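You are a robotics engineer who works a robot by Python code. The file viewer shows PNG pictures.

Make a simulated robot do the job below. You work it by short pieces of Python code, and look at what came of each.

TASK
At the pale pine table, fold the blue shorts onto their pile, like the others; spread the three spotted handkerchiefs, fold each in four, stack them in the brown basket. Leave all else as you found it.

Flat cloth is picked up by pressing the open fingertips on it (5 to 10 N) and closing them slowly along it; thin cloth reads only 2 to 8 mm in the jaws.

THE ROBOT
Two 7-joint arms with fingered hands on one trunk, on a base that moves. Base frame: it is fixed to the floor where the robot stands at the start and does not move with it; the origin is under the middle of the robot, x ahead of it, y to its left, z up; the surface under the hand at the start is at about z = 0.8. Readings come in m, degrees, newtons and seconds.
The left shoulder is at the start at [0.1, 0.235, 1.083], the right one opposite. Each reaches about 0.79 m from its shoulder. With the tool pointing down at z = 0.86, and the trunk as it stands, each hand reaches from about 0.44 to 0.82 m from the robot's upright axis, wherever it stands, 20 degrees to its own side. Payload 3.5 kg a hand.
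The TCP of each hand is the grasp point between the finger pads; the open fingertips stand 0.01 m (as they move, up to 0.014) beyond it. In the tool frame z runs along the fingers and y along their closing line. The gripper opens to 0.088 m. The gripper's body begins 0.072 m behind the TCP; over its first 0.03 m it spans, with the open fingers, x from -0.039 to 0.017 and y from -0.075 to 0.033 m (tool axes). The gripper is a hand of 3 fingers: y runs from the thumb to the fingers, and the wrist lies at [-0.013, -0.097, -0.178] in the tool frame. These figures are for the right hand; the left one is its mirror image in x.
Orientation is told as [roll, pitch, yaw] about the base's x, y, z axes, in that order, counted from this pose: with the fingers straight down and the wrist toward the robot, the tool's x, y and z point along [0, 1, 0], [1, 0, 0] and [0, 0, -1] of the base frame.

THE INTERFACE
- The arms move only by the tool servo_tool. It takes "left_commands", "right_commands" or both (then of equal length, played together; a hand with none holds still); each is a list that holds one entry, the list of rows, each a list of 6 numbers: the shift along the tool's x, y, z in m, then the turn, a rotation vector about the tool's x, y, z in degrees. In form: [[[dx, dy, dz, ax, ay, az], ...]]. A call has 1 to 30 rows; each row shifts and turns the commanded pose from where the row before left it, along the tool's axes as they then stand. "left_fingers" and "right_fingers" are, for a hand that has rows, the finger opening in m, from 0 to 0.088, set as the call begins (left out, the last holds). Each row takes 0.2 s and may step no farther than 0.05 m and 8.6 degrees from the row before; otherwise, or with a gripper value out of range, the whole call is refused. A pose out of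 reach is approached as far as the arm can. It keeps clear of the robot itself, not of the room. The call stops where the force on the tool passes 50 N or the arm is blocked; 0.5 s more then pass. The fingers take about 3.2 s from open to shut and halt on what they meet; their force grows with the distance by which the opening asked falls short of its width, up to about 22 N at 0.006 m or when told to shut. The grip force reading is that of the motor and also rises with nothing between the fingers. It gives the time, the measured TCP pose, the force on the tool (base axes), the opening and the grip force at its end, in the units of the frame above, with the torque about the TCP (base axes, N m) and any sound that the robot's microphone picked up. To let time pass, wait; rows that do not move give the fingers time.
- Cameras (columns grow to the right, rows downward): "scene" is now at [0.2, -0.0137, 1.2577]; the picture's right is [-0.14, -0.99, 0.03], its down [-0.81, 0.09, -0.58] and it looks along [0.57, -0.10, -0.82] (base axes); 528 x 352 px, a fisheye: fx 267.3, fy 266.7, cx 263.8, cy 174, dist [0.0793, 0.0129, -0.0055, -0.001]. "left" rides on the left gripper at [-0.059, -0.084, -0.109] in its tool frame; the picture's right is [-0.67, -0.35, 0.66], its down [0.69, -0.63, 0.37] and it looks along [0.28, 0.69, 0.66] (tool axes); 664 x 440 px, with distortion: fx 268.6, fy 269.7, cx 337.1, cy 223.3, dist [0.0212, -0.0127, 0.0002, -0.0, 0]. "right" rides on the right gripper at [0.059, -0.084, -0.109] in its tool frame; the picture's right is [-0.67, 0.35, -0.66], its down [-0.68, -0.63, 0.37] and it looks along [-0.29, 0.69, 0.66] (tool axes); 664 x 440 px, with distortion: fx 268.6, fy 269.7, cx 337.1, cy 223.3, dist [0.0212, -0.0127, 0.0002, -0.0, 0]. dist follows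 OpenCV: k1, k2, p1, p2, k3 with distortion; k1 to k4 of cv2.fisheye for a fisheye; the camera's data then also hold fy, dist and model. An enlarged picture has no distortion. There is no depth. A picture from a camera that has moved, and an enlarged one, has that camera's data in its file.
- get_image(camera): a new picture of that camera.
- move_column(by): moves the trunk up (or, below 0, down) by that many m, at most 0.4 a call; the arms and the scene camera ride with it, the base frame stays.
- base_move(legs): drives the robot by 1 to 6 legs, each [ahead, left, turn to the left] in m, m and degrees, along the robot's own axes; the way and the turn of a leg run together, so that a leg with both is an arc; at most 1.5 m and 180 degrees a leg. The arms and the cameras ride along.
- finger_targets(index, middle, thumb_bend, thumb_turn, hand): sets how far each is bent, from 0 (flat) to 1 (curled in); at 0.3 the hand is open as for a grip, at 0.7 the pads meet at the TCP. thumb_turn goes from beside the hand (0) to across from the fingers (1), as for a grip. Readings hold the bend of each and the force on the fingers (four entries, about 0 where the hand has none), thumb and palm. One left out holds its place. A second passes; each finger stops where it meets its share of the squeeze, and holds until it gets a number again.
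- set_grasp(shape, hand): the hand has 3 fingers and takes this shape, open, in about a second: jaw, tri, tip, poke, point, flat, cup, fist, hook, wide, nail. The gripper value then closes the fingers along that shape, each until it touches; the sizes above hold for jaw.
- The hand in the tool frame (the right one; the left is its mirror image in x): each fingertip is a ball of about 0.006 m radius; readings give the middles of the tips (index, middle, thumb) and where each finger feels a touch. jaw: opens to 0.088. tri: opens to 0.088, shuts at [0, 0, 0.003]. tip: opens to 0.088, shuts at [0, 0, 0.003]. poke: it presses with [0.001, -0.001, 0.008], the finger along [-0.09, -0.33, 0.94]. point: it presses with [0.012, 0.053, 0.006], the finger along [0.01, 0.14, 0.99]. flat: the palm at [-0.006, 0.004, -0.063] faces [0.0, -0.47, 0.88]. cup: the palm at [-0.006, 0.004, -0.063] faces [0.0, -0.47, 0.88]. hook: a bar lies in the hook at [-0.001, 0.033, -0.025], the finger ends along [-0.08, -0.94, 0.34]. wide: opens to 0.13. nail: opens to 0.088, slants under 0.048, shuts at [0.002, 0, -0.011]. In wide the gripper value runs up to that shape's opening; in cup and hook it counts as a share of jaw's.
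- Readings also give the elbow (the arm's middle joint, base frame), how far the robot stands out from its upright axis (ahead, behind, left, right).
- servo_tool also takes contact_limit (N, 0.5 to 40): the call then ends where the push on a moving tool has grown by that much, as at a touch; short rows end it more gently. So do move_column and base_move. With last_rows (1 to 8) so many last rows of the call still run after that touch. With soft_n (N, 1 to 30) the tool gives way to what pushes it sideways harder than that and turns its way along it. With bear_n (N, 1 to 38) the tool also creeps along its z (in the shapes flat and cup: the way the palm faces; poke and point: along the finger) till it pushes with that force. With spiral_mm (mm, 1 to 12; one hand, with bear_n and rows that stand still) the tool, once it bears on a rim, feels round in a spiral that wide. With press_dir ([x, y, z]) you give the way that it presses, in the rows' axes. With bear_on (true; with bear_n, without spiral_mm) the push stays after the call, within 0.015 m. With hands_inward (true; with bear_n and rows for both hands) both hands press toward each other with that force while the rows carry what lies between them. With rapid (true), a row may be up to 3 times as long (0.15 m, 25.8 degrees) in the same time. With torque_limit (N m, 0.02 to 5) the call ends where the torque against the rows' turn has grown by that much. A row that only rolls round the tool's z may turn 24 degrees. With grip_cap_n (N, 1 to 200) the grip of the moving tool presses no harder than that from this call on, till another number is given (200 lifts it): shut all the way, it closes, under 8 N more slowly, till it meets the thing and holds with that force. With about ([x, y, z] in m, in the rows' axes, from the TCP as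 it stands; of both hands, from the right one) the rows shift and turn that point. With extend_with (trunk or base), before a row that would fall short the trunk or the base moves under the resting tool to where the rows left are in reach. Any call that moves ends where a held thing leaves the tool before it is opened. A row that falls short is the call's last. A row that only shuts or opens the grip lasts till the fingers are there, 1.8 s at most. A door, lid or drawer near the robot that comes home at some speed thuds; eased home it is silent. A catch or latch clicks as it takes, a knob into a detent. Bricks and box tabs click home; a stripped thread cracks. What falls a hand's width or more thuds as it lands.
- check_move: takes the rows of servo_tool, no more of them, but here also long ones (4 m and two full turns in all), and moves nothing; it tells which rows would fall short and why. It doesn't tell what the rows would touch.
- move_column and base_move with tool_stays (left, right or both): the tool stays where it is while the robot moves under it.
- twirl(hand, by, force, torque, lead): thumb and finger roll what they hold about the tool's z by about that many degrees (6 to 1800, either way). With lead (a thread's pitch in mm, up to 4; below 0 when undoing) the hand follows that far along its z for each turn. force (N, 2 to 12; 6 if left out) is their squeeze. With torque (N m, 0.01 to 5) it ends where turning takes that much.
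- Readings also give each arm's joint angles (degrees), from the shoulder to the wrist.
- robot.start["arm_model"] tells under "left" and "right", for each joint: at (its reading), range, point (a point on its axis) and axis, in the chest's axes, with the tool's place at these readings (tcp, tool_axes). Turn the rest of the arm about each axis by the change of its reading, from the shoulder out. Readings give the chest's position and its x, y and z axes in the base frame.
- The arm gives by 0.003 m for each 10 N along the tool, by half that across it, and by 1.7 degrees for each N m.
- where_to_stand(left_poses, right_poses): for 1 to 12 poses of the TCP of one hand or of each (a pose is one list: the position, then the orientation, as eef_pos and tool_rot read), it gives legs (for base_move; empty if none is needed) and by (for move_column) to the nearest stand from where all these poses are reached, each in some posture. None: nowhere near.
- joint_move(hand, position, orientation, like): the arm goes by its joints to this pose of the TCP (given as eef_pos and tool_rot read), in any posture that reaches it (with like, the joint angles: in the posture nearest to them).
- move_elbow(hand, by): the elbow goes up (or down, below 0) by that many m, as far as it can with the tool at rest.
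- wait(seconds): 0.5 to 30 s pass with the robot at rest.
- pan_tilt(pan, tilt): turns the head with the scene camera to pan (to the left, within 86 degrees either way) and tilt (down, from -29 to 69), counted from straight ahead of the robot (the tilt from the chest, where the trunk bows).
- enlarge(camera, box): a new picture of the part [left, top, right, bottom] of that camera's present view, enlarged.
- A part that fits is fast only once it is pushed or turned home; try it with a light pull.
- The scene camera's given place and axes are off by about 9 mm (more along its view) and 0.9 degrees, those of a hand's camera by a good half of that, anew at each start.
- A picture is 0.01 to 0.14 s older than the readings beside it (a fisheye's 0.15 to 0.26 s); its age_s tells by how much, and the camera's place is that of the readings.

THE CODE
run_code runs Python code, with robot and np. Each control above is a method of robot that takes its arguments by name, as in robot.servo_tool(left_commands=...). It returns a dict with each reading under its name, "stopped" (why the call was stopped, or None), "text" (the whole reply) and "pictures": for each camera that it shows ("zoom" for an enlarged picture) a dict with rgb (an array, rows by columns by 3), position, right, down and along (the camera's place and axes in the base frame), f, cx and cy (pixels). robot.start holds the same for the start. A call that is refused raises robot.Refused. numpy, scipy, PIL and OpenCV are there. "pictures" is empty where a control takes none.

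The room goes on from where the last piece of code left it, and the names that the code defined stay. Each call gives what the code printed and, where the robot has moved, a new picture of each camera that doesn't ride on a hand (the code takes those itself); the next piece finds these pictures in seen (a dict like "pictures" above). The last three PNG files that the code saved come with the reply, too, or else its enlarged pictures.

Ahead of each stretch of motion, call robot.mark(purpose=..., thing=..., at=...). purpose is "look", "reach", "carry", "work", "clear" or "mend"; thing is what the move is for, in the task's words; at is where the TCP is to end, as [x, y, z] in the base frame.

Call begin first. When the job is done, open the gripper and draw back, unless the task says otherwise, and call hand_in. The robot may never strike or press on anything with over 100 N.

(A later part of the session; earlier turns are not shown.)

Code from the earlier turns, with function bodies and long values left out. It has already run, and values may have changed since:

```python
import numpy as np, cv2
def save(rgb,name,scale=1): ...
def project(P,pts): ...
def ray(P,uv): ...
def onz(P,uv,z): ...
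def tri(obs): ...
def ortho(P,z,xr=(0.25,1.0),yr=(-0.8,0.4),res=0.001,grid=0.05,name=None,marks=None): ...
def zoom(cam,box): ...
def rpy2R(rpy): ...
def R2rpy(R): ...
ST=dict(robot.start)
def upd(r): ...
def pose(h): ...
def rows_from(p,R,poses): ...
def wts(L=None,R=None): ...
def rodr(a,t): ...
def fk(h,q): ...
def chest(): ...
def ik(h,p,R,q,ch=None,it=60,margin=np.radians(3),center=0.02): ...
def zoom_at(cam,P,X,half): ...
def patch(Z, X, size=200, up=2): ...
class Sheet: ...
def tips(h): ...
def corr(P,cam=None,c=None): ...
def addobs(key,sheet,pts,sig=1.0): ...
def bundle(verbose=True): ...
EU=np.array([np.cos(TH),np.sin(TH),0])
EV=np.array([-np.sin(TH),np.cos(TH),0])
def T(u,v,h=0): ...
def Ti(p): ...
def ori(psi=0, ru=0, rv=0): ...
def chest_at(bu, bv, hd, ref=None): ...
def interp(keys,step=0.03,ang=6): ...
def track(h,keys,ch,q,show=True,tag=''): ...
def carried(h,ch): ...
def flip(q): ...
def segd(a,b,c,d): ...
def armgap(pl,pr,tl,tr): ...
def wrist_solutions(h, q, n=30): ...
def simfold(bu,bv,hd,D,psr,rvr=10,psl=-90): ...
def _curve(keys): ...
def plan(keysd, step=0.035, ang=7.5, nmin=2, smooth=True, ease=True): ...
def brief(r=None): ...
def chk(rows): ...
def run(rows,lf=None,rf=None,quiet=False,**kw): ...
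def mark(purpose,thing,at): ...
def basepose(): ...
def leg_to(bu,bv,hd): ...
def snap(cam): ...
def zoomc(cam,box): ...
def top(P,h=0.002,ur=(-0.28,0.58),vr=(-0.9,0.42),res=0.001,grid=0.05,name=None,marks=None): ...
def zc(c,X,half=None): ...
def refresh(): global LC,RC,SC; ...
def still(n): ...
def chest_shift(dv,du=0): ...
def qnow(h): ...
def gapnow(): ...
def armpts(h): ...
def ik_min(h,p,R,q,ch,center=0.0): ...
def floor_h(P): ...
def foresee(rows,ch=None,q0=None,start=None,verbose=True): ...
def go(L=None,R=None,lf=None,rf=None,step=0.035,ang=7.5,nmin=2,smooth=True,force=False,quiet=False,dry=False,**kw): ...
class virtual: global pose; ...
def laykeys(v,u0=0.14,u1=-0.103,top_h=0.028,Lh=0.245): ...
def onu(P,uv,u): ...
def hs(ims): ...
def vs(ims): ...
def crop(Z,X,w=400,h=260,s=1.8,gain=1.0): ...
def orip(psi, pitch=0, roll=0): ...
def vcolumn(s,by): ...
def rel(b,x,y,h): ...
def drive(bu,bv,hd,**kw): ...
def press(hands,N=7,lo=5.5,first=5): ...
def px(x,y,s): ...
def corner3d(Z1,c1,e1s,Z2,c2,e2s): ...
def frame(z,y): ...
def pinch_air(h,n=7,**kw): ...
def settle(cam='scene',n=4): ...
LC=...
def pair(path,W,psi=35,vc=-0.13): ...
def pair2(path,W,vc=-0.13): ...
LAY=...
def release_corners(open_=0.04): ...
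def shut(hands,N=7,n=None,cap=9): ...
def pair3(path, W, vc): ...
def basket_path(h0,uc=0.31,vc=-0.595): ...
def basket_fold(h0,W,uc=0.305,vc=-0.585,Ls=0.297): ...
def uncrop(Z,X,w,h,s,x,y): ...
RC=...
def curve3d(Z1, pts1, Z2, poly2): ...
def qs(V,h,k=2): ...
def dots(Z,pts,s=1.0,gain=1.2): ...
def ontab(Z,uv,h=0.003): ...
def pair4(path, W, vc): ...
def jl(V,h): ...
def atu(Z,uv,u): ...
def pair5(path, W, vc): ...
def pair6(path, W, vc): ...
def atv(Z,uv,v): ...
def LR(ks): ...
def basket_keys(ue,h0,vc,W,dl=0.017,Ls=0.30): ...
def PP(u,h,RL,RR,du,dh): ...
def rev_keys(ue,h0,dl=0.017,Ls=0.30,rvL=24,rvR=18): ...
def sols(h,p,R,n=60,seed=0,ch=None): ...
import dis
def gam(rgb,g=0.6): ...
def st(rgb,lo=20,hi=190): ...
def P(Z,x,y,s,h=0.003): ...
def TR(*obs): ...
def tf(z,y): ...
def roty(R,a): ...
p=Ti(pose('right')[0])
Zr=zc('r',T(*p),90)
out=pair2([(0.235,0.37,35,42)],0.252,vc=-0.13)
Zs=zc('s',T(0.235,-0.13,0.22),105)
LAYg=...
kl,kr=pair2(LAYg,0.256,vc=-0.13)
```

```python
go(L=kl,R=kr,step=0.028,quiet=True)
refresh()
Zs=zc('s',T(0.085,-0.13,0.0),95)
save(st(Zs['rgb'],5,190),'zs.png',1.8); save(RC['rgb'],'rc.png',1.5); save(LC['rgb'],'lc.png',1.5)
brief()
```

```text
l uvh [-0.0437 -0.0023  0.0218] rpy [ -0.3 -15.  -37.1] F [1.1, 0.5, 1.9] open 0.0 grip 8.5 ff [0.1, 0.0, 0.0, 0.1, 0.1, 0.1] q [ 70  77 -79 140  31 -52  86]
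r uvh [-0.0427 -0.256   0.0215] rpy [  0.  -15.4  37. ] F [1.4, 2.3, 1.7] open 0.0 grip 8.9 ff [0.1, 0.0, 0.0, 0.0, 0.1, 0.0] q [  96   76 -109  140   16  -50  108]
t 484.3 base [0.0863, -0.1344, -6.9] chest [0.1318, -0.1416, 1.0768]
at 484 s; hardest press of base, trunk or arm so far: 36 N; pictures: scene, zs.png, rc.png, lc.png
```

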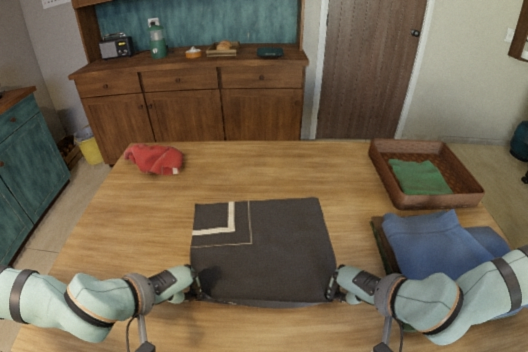

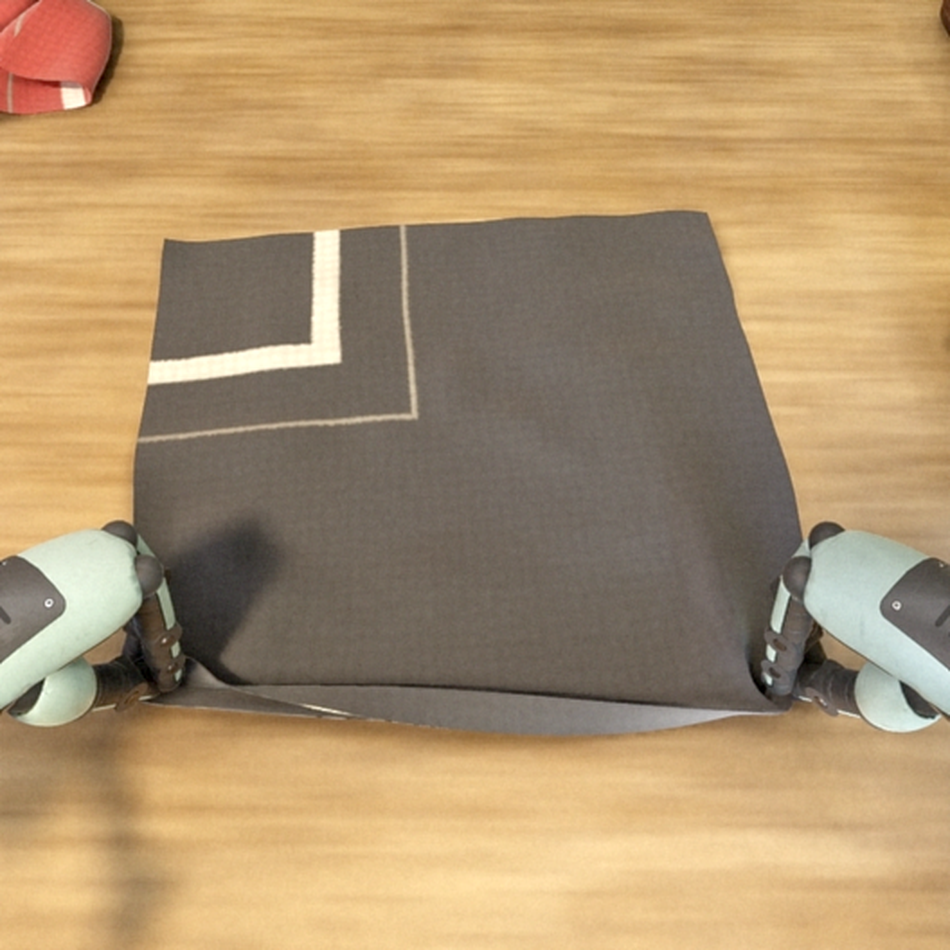

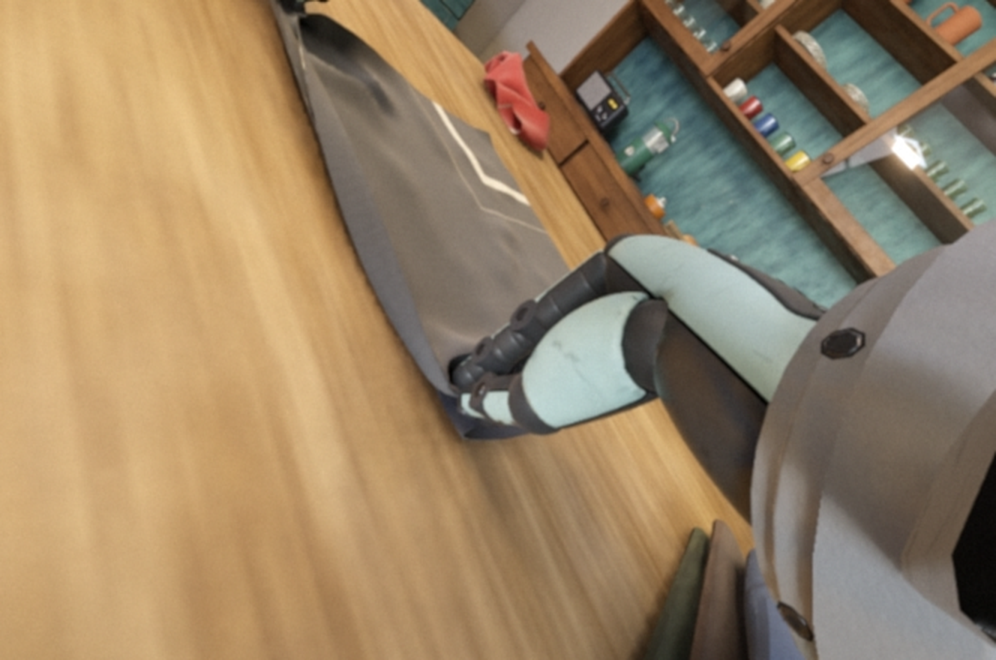

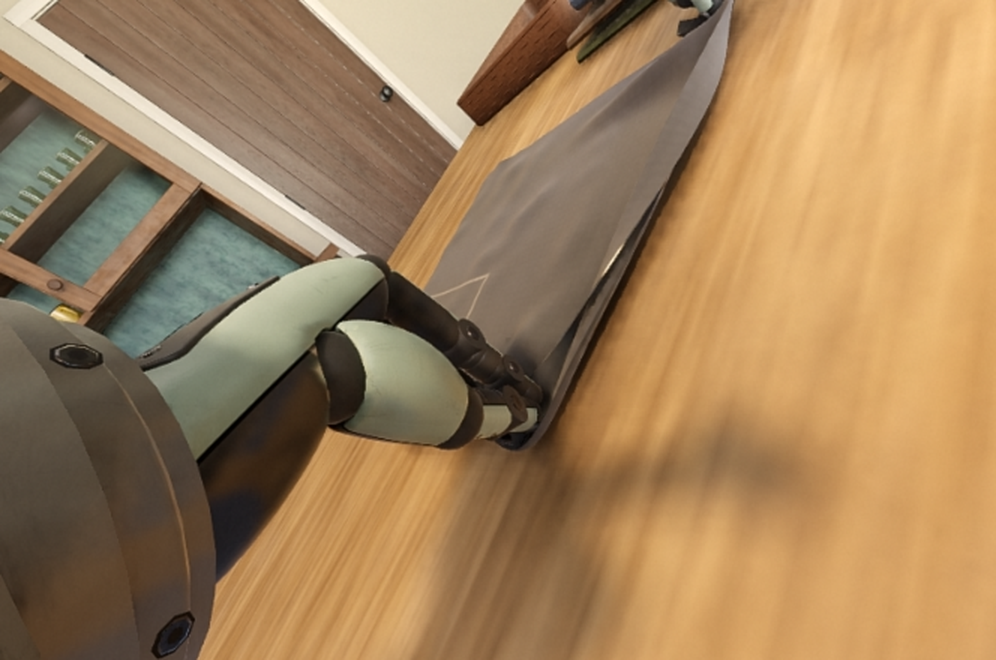

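```python
Zl=zc('l',T(-0.04,-0.002,0.015),80); Zr=zc('r',T(-0.043,-0.256,0.012),80)
Z1=zc('s',T(-0.03,-0.005,0.015),30); Z2=zc('s',T(-0.03,-0.255,0.015),30)
save(st(Zl['rgb'],10,220),'zl.png',1.5); save(st(Zr['rgb']),'zr.png',1.5)
save(np.hstack([st(Z1['rgb'],5,170),st(Z2['rgb'],5,170)]),'zs.png',1.3)
for x,y in [(165,240),(707,212),(137,440),(790,490)]: print(P(Zs,x,y,1.8,0.002))
```

```text
[0.2118 0.0486 0.002 ]
[ 0.2353 -0.2662  0.002 ]
[0.0765 0.0336 0.002 ]
[ 0.0502 -0.2764  0.002 ]
at 484 s; hardest press of base, trunk or arm so far: 36 N; pictures: zl.png, zr.png, zs.png
```

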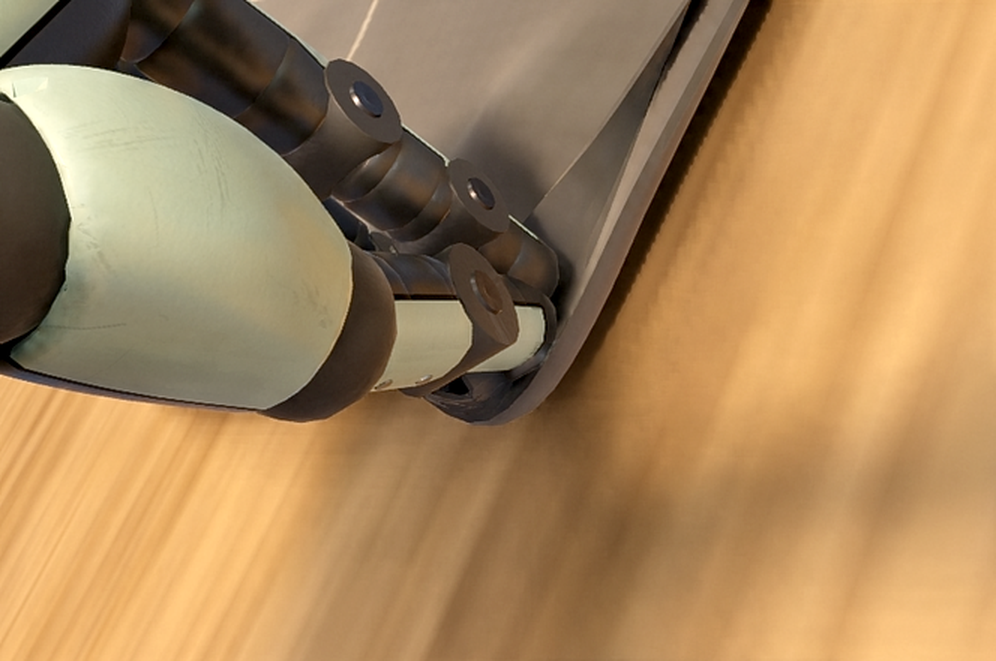

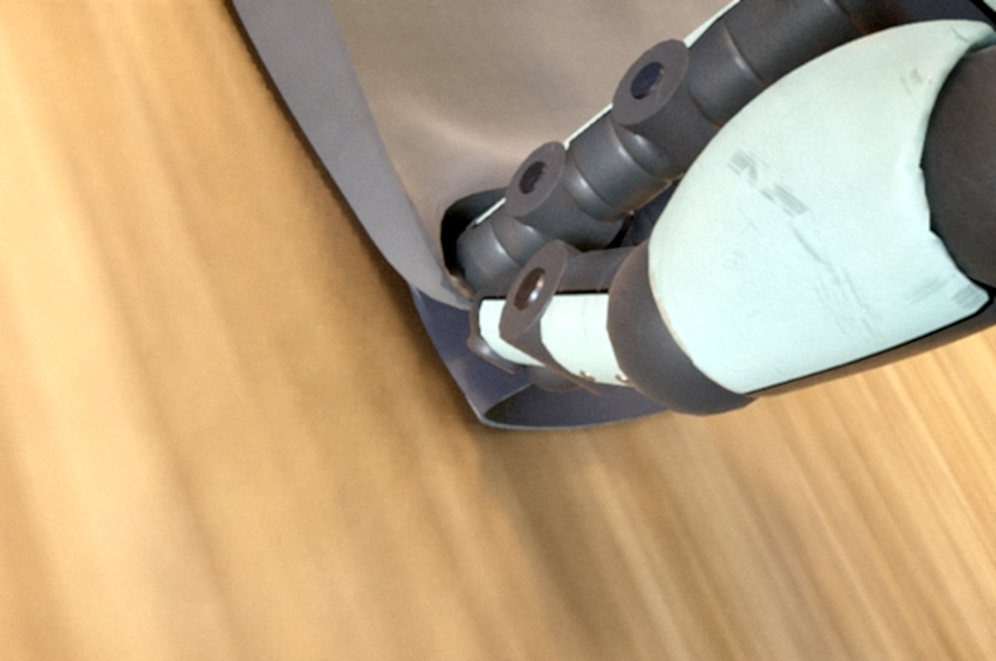

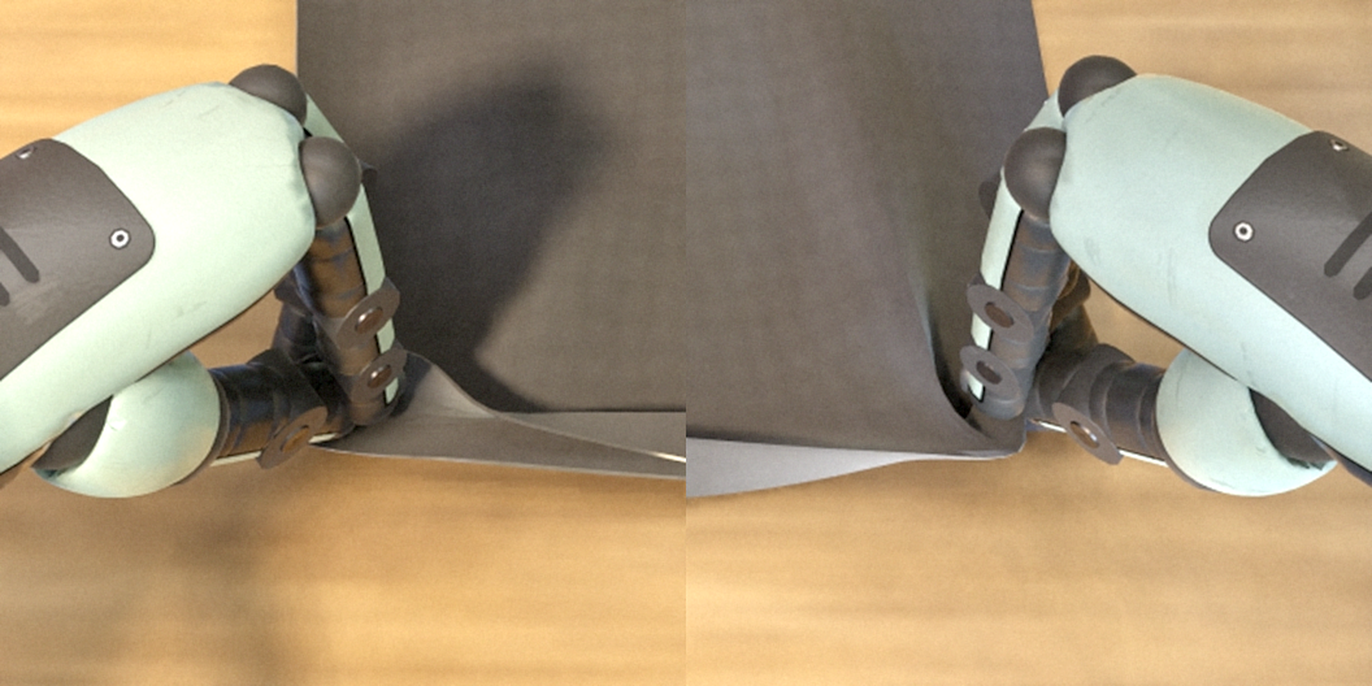

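```python
mark('clear','gray spotted handkerchief',T(-0.05,-0.262,0.022))
kl=[(T(-0.047,0.001,0.024),orip(-37,13))]; kr=[(T(-0.046,-0.258,0.022),orip(37,13))]
go(L=kl,R=kr,lf=0.04,rf=0.036,nmin=7,quiet=True)
refresh()
Zl=zc('l',T(-0.04,-0.002,0.015),110); Zr=zc('r',T(-0.043,-0.256,0.012),110)
Zs=zc('s',T(0.0,-0.13,0.0),95)
save(st(Zl['rgb'],10,220),'zl.png',1.5); save(st(Zr['rgb']),'zr.png',1.5); save(st(Zs['rgb'],5,190),'zs.png',1.8)
brief()
```

```text
l uvh [-0.0467  0.0015  0.0245] rpy [  0.2 -13.1 -37.2] F [1.4, 0.4, 1.4] open 0.0372 grip 0.0 ff [0.1, 0.1, 0.1, 0.1, 0.0, 0.0] q [ 72  78 -79 140  35 -53  85]
r uvh [-0.046  -0.2582  0.0223] rpy [  0.1 -13.   36.6] F [0.8, 2.1, 0.5] open 0.0358 grip 0.0 ff [0.0, 0.1, 0.1, 0.0, 0.0, 0.0] q [  98   75 -110  140   20  -50  107]
t 486.2 base [0.0863, -0.1344, -6.9] chest [0.1318, -0.1417, 1.0768]
at 486 s; hardest press of base, trunk or arm so far: 36 N; pictures: scene, zl.png, zr.png, zs.png
```

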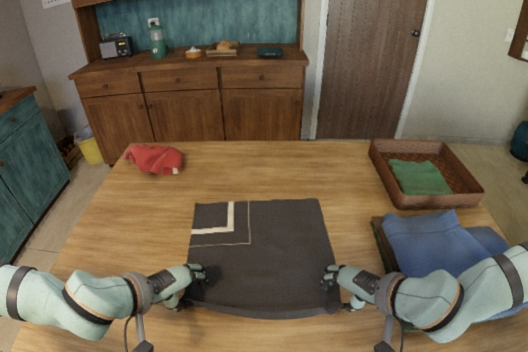

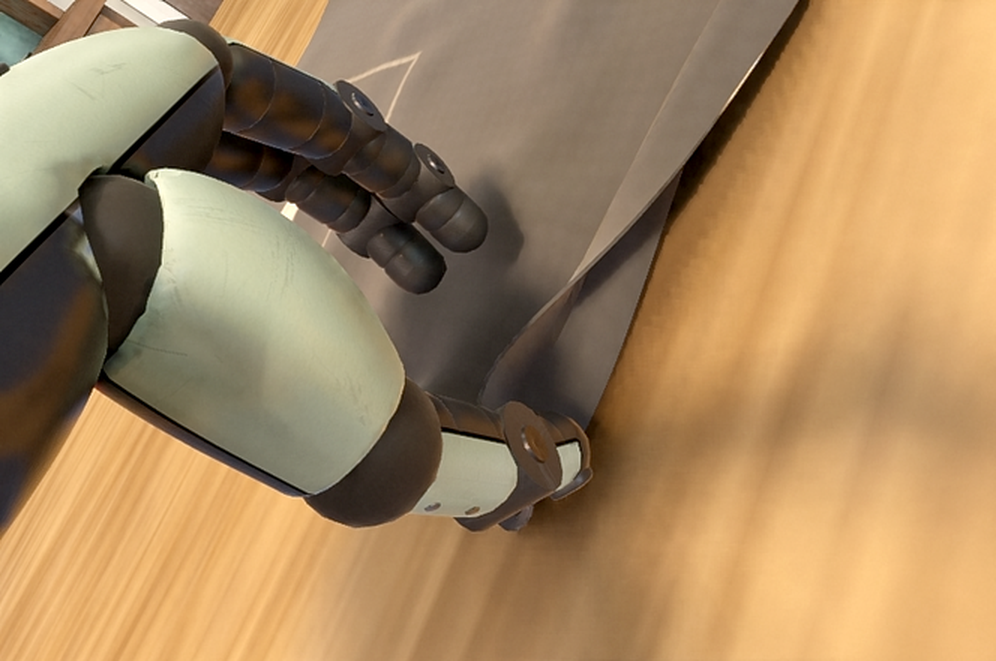

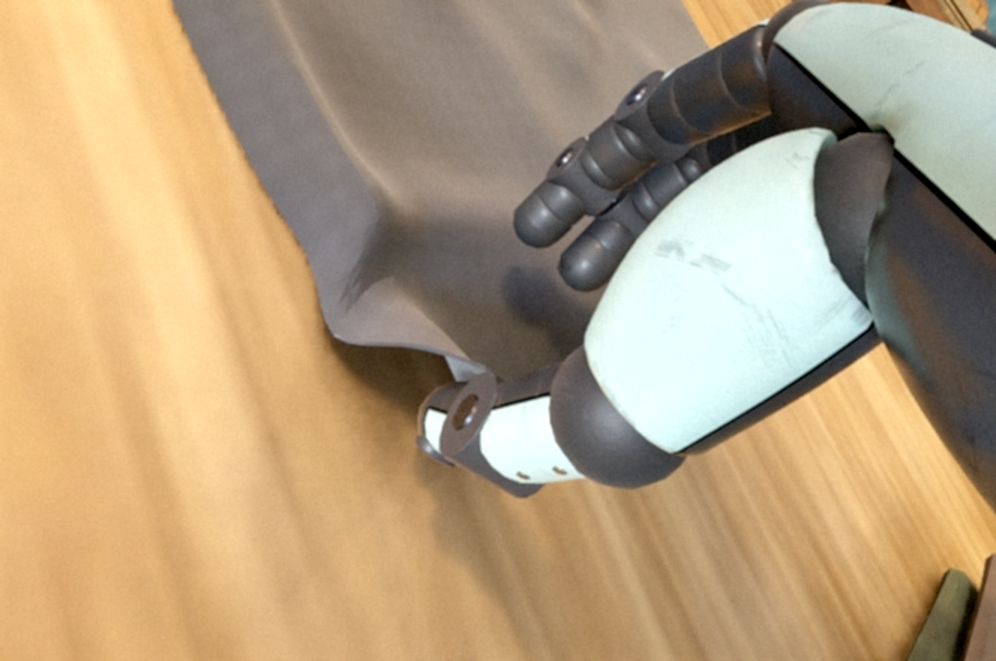

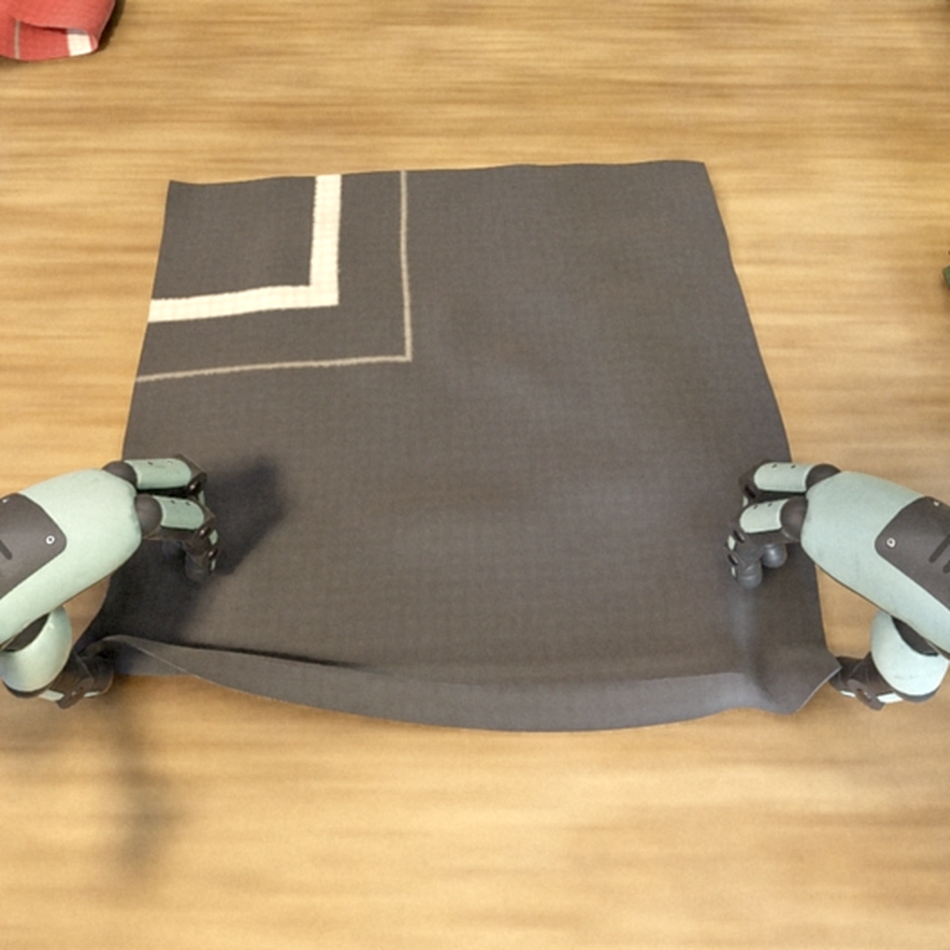

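```python
kl=[(T(-0.056,0.008,0.0165),orip(-44,2)),(T(-0.082,0.025,0.0155),orip(-52,0)),(T(-0.112,0.044,0.0155),orip(-60,-1))]
kr=[(T(-0.054,-0.266,0.0165),orip(42,2)),(T(-0.074,-0.284,0.0155),orip(48,0)),(T(-0.097,-0.305,0.0155),orip(54,-1))]
go(L=kl,R=kr,step=0.012,dry=True)
```

```text
foresee {'left': {'arm': 0.176, 'cam': 0.112, 'err': np.float64(0.0), 'q': [86, 88, -96, 141, 67, -36, 35], 'elb': [-0.24, 0.37, 0.32]}, 'right': {'arm': 0.114, 'cam': 0.11, 'err': np.float64(0.0), 'q': [119, 80, -134, 139, 37, -25, 70], 'elb': [-0.21, -0.59, 0.39]}} gap 0.210
14 rows: every row is in reach
at 486 s; hardest press of base, trunk or arm so far: 36 N; pictures: scene
```

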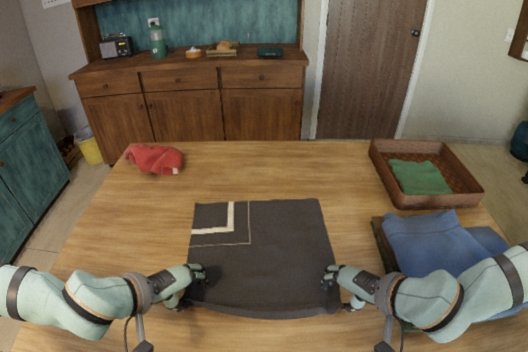

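```python
mark('work','gray spotted handkerchief',T(-0.097,-0.305,0.0155))
go(L=kl,R=kr,step=0.012,quiet=True)
refresh()
Zs=zc('s',T(0.02,-0.13,0.0),105)
save(st(Zs['rgb'],5,190),'zs.png',1.8); save(RC['rgb'],'rc.png',1.5); save(LC['rgb'],'lc.png',1.5)
brief()
```

```text
l uvh [-0.1125  0.044   0.0154] rpy [  0.1   1.1 -59.5] F [0.8, 0.7, 1.5] open 0.0372 grip 0.0 ff [0.0, 0.0, 0.1, 0.1, 0.0, 0.0] q [ 85  88 -94 142  66 -37  37]
r uvh [-0.0972 -0.3048  0.0158] rpy [-0.2  1.2 54.2] F [-0.4, 0.8, -0.7] open 0.0358 grip 0.0 ff [0.1, 0.0, 0.0, 0.1, 0.0, 0.0] q [ 117   81 -131  140   40  -27   67]
t 489.5 base [0.0863, -0.1344, -6.9] chest [0.1312, -0.1415, 1.0779]
at 489 s; hardest press of base, trunk or arm so far: 36 N; pictures: scene, zs.png, rc.png, lc.png
```

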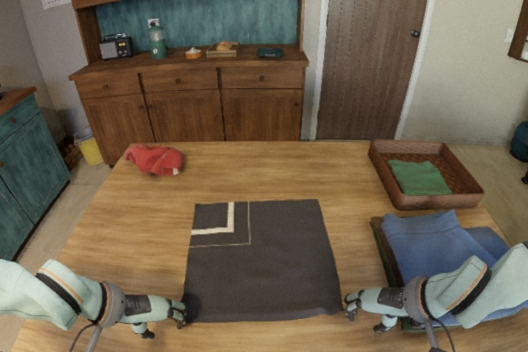

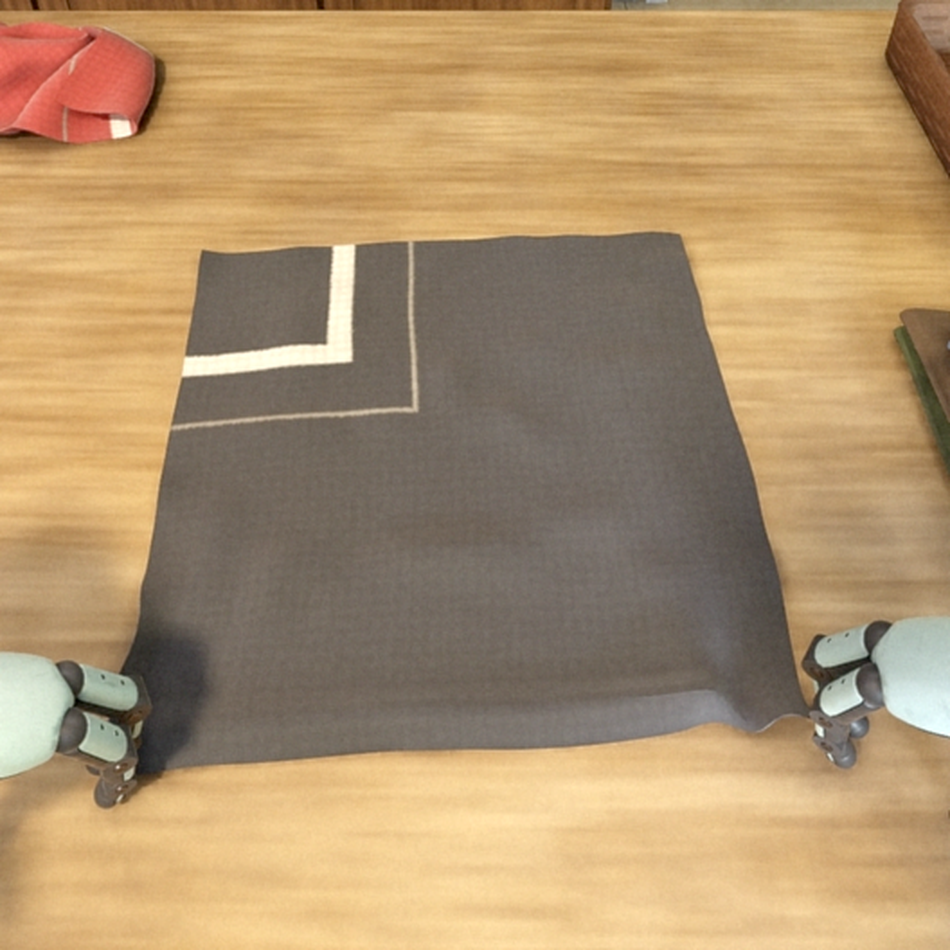

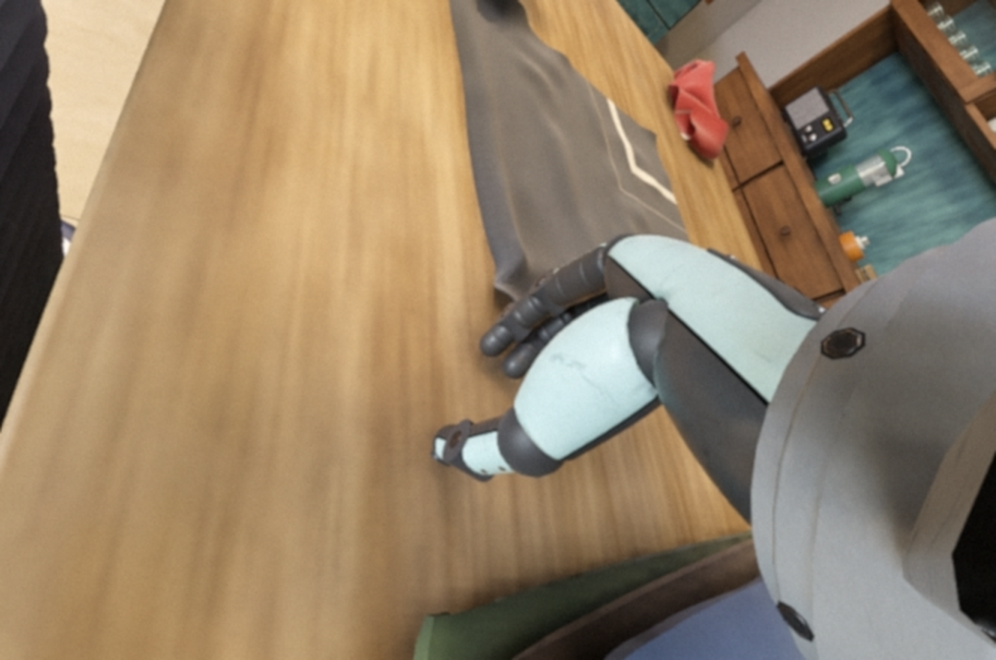

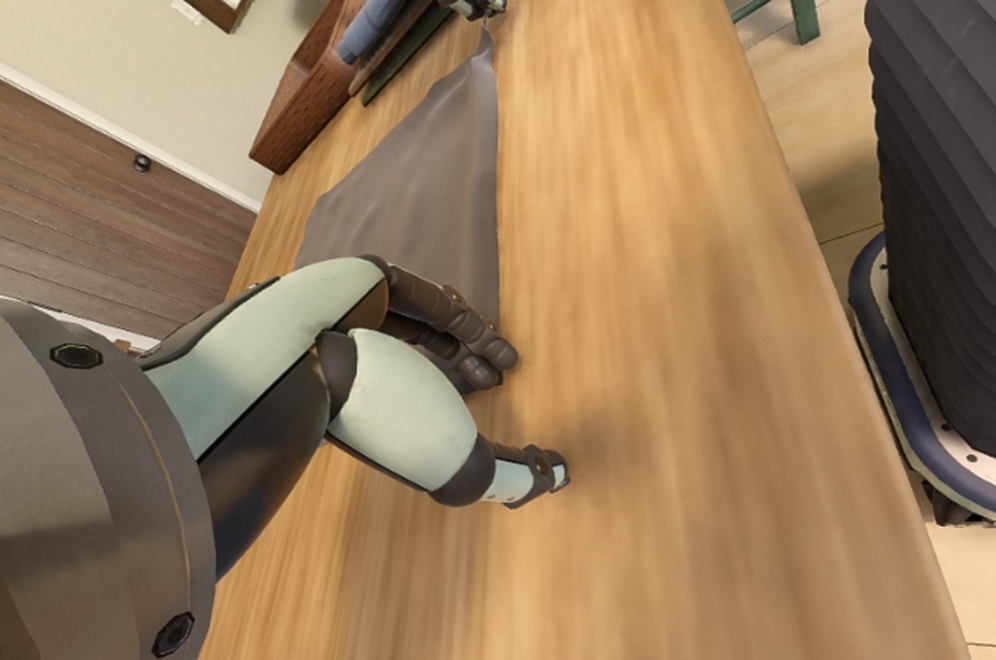

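```python
mark('reach','gray spotted handkerchief',T(0.075,-0.252,0.014))
kl=[(T(-0.105,0.05,0.045),orip(-55,1)),(T(-0.02,0.04,0.08),orip(-25,3)),(T(0.05,0.014,0.055),orip(2,0))]
kr=[(T(-0.09,-0.305,0.045),orip(50,1)),(T(0.0,-0.28,0.08),orip(26,3)),(T(0.07,-0.25,0.055),orip(6,0))]
go(L=kl,R=kr,lf=0.04,rf=0.04,dry=True)
```

```text
foresee {'left': {'arm': 0.202, 'cam': 0.134, 'err': np.float64(0.002), 'q': [129, 53, -130, 118, 67, -54, 127], 'elb': [-0.14, 0.21, 0.43]}, 'right': {'arm': 0.143, 'cam': 0.134, 'err': np.float64(0.0), 'q': [123, 54, -122, 113, 68, -52, 114], 'elb': [-0.13, -0.48, 0.41]}} gap 0.109
11 rows: every row is in reach
at 489 s; hardest press of base, trunk or arm so far: 36 N; pictures: scene
```

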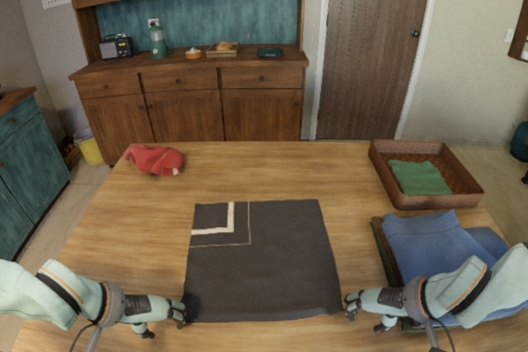

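```python
O={n:P(Zs,x,y,1.8,0.002) for n,(x,y) in dict(FL=(203,251),FR=(681,233),L1=(172,428),L2=(150,560),L3=(122,668),N1=(150,771),N2=(400,750),N3=(620,740),N4=(750,733),NR=(812,716),R1=(735,415),R2=(770,550),R3=(797,680)).items()}
for n,p in O.items(): print(n,p)
go(L=kl,R=kr,lf=0.04,rf=0.04,quiet=True)
refresh()
Zs=zc('s',T(0.04,-0.13,0.0),105)
save(st(Zs['rgb'],5,190),'zs.png',1.8)
brief()
```

```text
FL [0.2144 0.0484 0.002 ]
FR [ 0.2317 -0.2665  0.002 ]
L1 [0.078  0.0369 0.002 ]
L2 [0.0014 0.0299 0.002 ]
L3 [-0.0502  0.0297  0.002 ]
N1 [-0.0921  0.0064  0.002 ]
N2 [-0.0835 -0.0984  0.002 ]
N3 [-0.0791 -0.1926  0.002 ]
N4 [-0.076  -0.2489  0.002 ]
NR [-0.069  -0.2774  0.002 ]
R1 [ 0.0875 -0.2743  0.002 ]
R2 [ 0.0079 -0.2761  0.002 ]
R3 [-0.0539 -0.2745  0.002 ]
Traceback (most recent call last):
  File "code233", line 3, in <module>
    go(L=kl,R=kr,lf=0.04,rf=0.04,quiet=True)
    ~~^^^^^^^^^^^^^^^^^^^^^^^^^^^^^^^^^^^^^^
  File "code31", line 44, in go
    rows=plan(d,step,ang,nmin,smooth);ok,t=chk(rows);ok2,_=foresee(rows,verbose=dry)
                                                           ~~~~~~~^^^^^^^^^^^^^^^^^^
  File "code31", line 30, in foresee
    P=Ti(np.vstack([pts[3]+(pts[5]-pts[3])*t,pts[1]+(pts[3]-pts[1])*t]));cl=min(cl,(P[:,2]-floor_h(P)).min())
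  File "code10", line 5, in Ti
    d=np.asarray(p,float)-np.r_[O,ZT];return np.stack([d@EU,d@EV,d@EZ],-1)
      ~~~~~~~~~~~~~~~~~~~^~~~~~~~~~~~
ValueError: operands could not be broadcast together with shapes (14,3) (2,)
at 489 s; hardest press of base, trunk or arm so far: 36 N; pictures: scene
```

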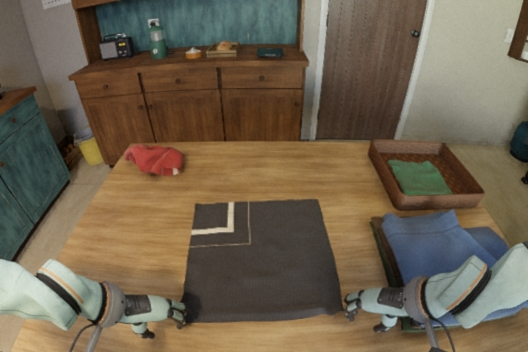

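```python
OUT=O
O=(kl[0][0]-(-0.105*EU+0.05*EV))[:2]
print(O, Ti(kr[0][0]), Ti(pose('left')[0]))
import types
used=set()
def names(co):
    s_=set(i_.argval for i_ in dis.get_instructions(co) if i_.opname=='LOAD_GLOBAL')
    for c_ in co.co_consts:
        if hasattr(c_,'co_code'): s_|=names(c_)
    return s_
for n_,f_ in list(globals().items()):
    if isinstance(f_,types.FunctionType) and f_.__globals__ is globals(): used|=names(f_.__code__)
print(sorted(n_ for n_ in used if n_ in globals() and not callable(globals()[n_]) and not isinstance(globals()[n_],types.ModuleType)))
```

```text
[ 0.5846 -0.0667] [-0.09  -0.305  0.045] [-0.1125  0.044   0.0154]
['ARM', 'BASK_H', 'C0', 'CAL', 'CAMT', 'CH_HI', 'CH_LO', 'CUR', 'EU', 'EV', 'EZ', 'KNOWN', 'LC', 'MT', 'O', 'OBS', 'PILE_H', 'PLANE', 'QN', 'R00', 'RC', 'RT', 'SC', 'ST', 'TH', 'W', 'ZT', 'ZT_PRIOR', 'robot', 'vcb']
at 489 s; hardest press of base, trunk or arm so far: 36 N; pictures: none, as the robot has not moved
```

```python
kl[-1]=(T(0.058,0.0105,0.05),orip(3,-1)); kr[-1]=(T(0.075,-0.249,0.05),orip(4,-1))
go(L=kl,R=kr,lf=0.04,rf=0.04,quiet=True)
refresh()
Zs=zc('s',T(0.04,-0.13,0.0),105)
save(st(Zs['rgb'],5,190),'zs.png',1.8); save(RC['rgb'],'rc.png',1.5); save(LC['rgb'],'lc.png',1.5)
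brief()
```

```text
l uvh [0.0575 0.0096 0.0497] rpy [-0.3  1.3  2.8] F [0.0, 1.6, -0.3] open 0.0372 grip 0.1 ff [0.0, 0.0, 0.0, 0.0, 0.1, 0.1] q [ 96  61 -89 117  75 -82 115]
r uvh [ 0.0749 -0.2489  0.0493] rpy [0.4 1.4 4.1] F [-0.4, 0.5, 0.3] open 0.0393 grip 0.0 ff [0.0, 0.0, 0.1, 0.1, 0.0, 0.0] q [ 117   55 -114  112   72  -58  111]
t 492.2 base [0.0863, -0.1344, -6.9] chest [0.1316, -0.1416, 1.0797]
at 492 s; hardest press of base, trunk or arm so far: 36 N; pictures: scene, zs.png, rc.png, lc.png
```

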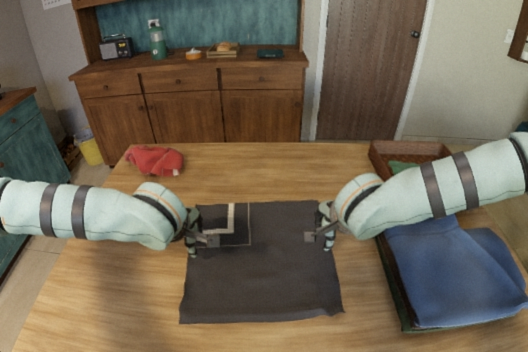

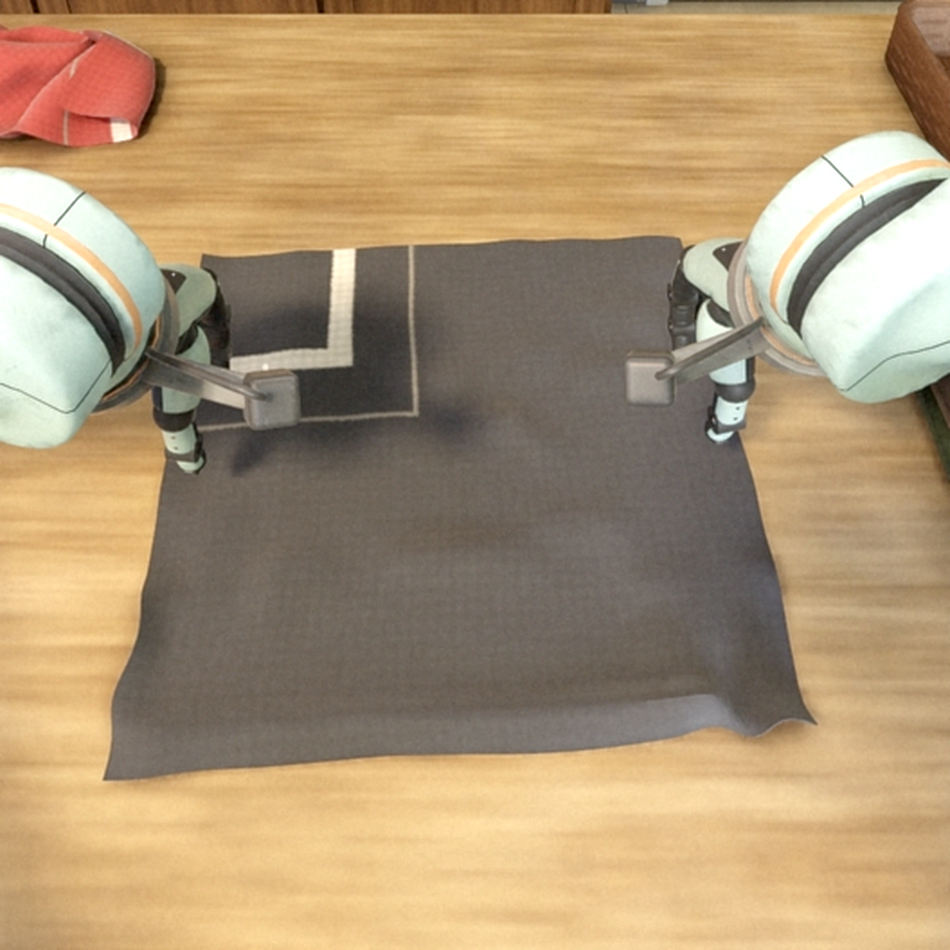

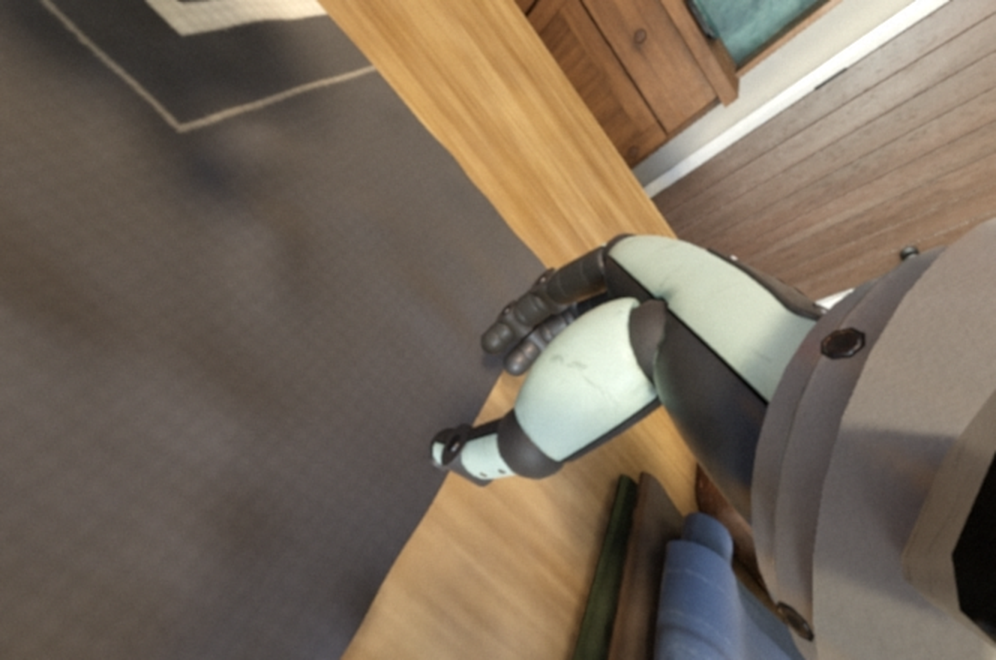

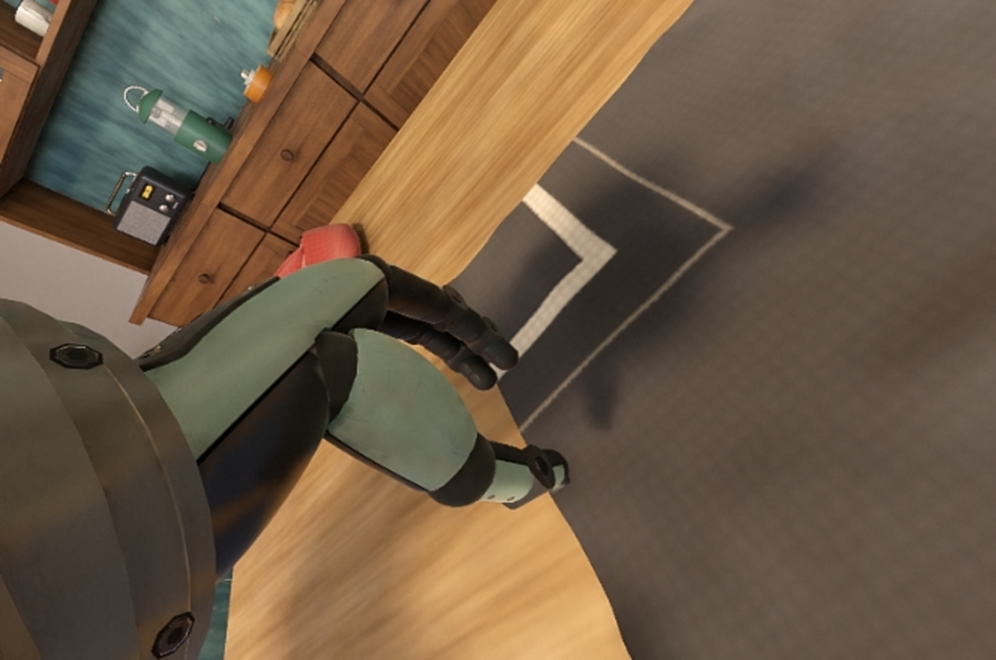

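```python
cs={n_:P(Zs,x,y,1.8,0.002) for n_,(x,y) in dict(FL=(203,255),FR=(681,237),NL=(104,779),NR=(817,722),L=(160,490),R=(748,465)).items()}
for n_,p_ in cs.items(): print(n_,p_)
uL=(cs['FL'][0]+cs['NL'][0])/2-0.001; uR=(cs['FR'][0]+cs['NR'][0])/2-0.003; print(uL,uR)
print('cams: ',P(RC,445,478,1.5,0.002),P(RC,500,378,1.5,0.002),P(LC,522,432,1.5,0.002),P(LC,555,495,1.5,0.002))
```

```text
FL [0.2143 0.0486 0.002 ]
FR [ 0.2316 -0.2668  0.002 ]
NL [-0.0937  0.0257  0.002 ]
NR [-0.0698 -0.2797  0.002 ]
L [0.0422 0.0351 0.002 ]
R [ 0.0583 -0.2759  0.002 ]
0.05929999999999999 0.0779
cams:  [ 0.0621 -0.2734  0.002 ] [ 0.1265 -0.2699  0.002 ] [0.0766 0.0364 0.002 ] [0.0404 0.0336 0.002 ]
at 492 s; hardest press of base, trunk or arm so far: 36 N; pictures: none, as the robot has not moved
```

```python
pL=(0.059,0.011); pR=(0.077,-0.2495)
go(L=[(T(*pL,0.0145),orip(3,-1))],R=[(T(*pR,0.0145),orip(4,-1))],step=0.015,quiet=True)
press(['left','right'],7)
brief(); print([[np.round(Ti(t),4).tolist() for t in tips(h_)] for h_ in ('left','right')])
shut(['left','right'],7,cap=9)
refresh()
Zs=zc('s',T(0.04,-0.13,0.0),105)
Zl=zc('l',T(*pL,0.012),90); Zr=zc('r',T(*pR,0.012),90)
save(st(Zs['rgb'],5,190),'zs.png',1.6); save(st(Zl['rgb'],10,220),'zl.png',1.3); save(st(Zr['rgb']),'zr.png',1.3)
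```

```text
pressed [('left', 6.3, 0.0115), ('right', 6.8, 0.0114)]
l uvh [0.0587 0.0111 0.0115] rpy [0.  0.6 3.2] F [0.1, 1.5, 6.3] open 0.0393 grip 0.1 ff [0.1, 0.1, 0.0, 0.1, 0.0, 0.0] q [ 94  59 -92 115  68 -80 117]
r uvh [ 0.0775 -0.2498  0.0114] rpy [0.  0.4 3.9] F [-0.9, -0.3, 6.8] open 0.0396 grip 0.1 ff [0.0, 0.0, 0.0, 0.0, 0.1, 0.0] q [ 113   52 -115  110   64  -58  116]
t 494.5 base [0.0863, -0.1344, -6.9] chest [0.1312, -0.1417, 1.0771]
[[[0.0844, 0.0075, 0.0087], [0.0835, 0.0215, 0.0081], [0.0315, 0.0091, 0.0086]], [[0.1024, -0.2427, 0.0081], [0.1038, -0.2568, 0.0087], [0.0519, -0.2516, 0.0094]]]
left grip 9.0 F [-2.2, 2.7, 8.2] tip gap 0.0108 [0.0137 0.0149] [[-0.0096, 0.0023, 0.0026], [0.0089, 0.0031, 0.0046], [-0.0009, -0.0081, 0.0042]] None
right grip 8.9 F [-2.2, 0.0, 5.7] tip gap 0.0113 [0.0134 0.0147] [[0.0061, 0.0051, 0.0042], [-0.0101, 0.0039, 0.0043], [0.0, -0.0068, 0.0037]] None
at 499 s; hardest press of base, trunk or arm so far: 36 N; pictures: scene, zs.png, zl.png, zr.png
```

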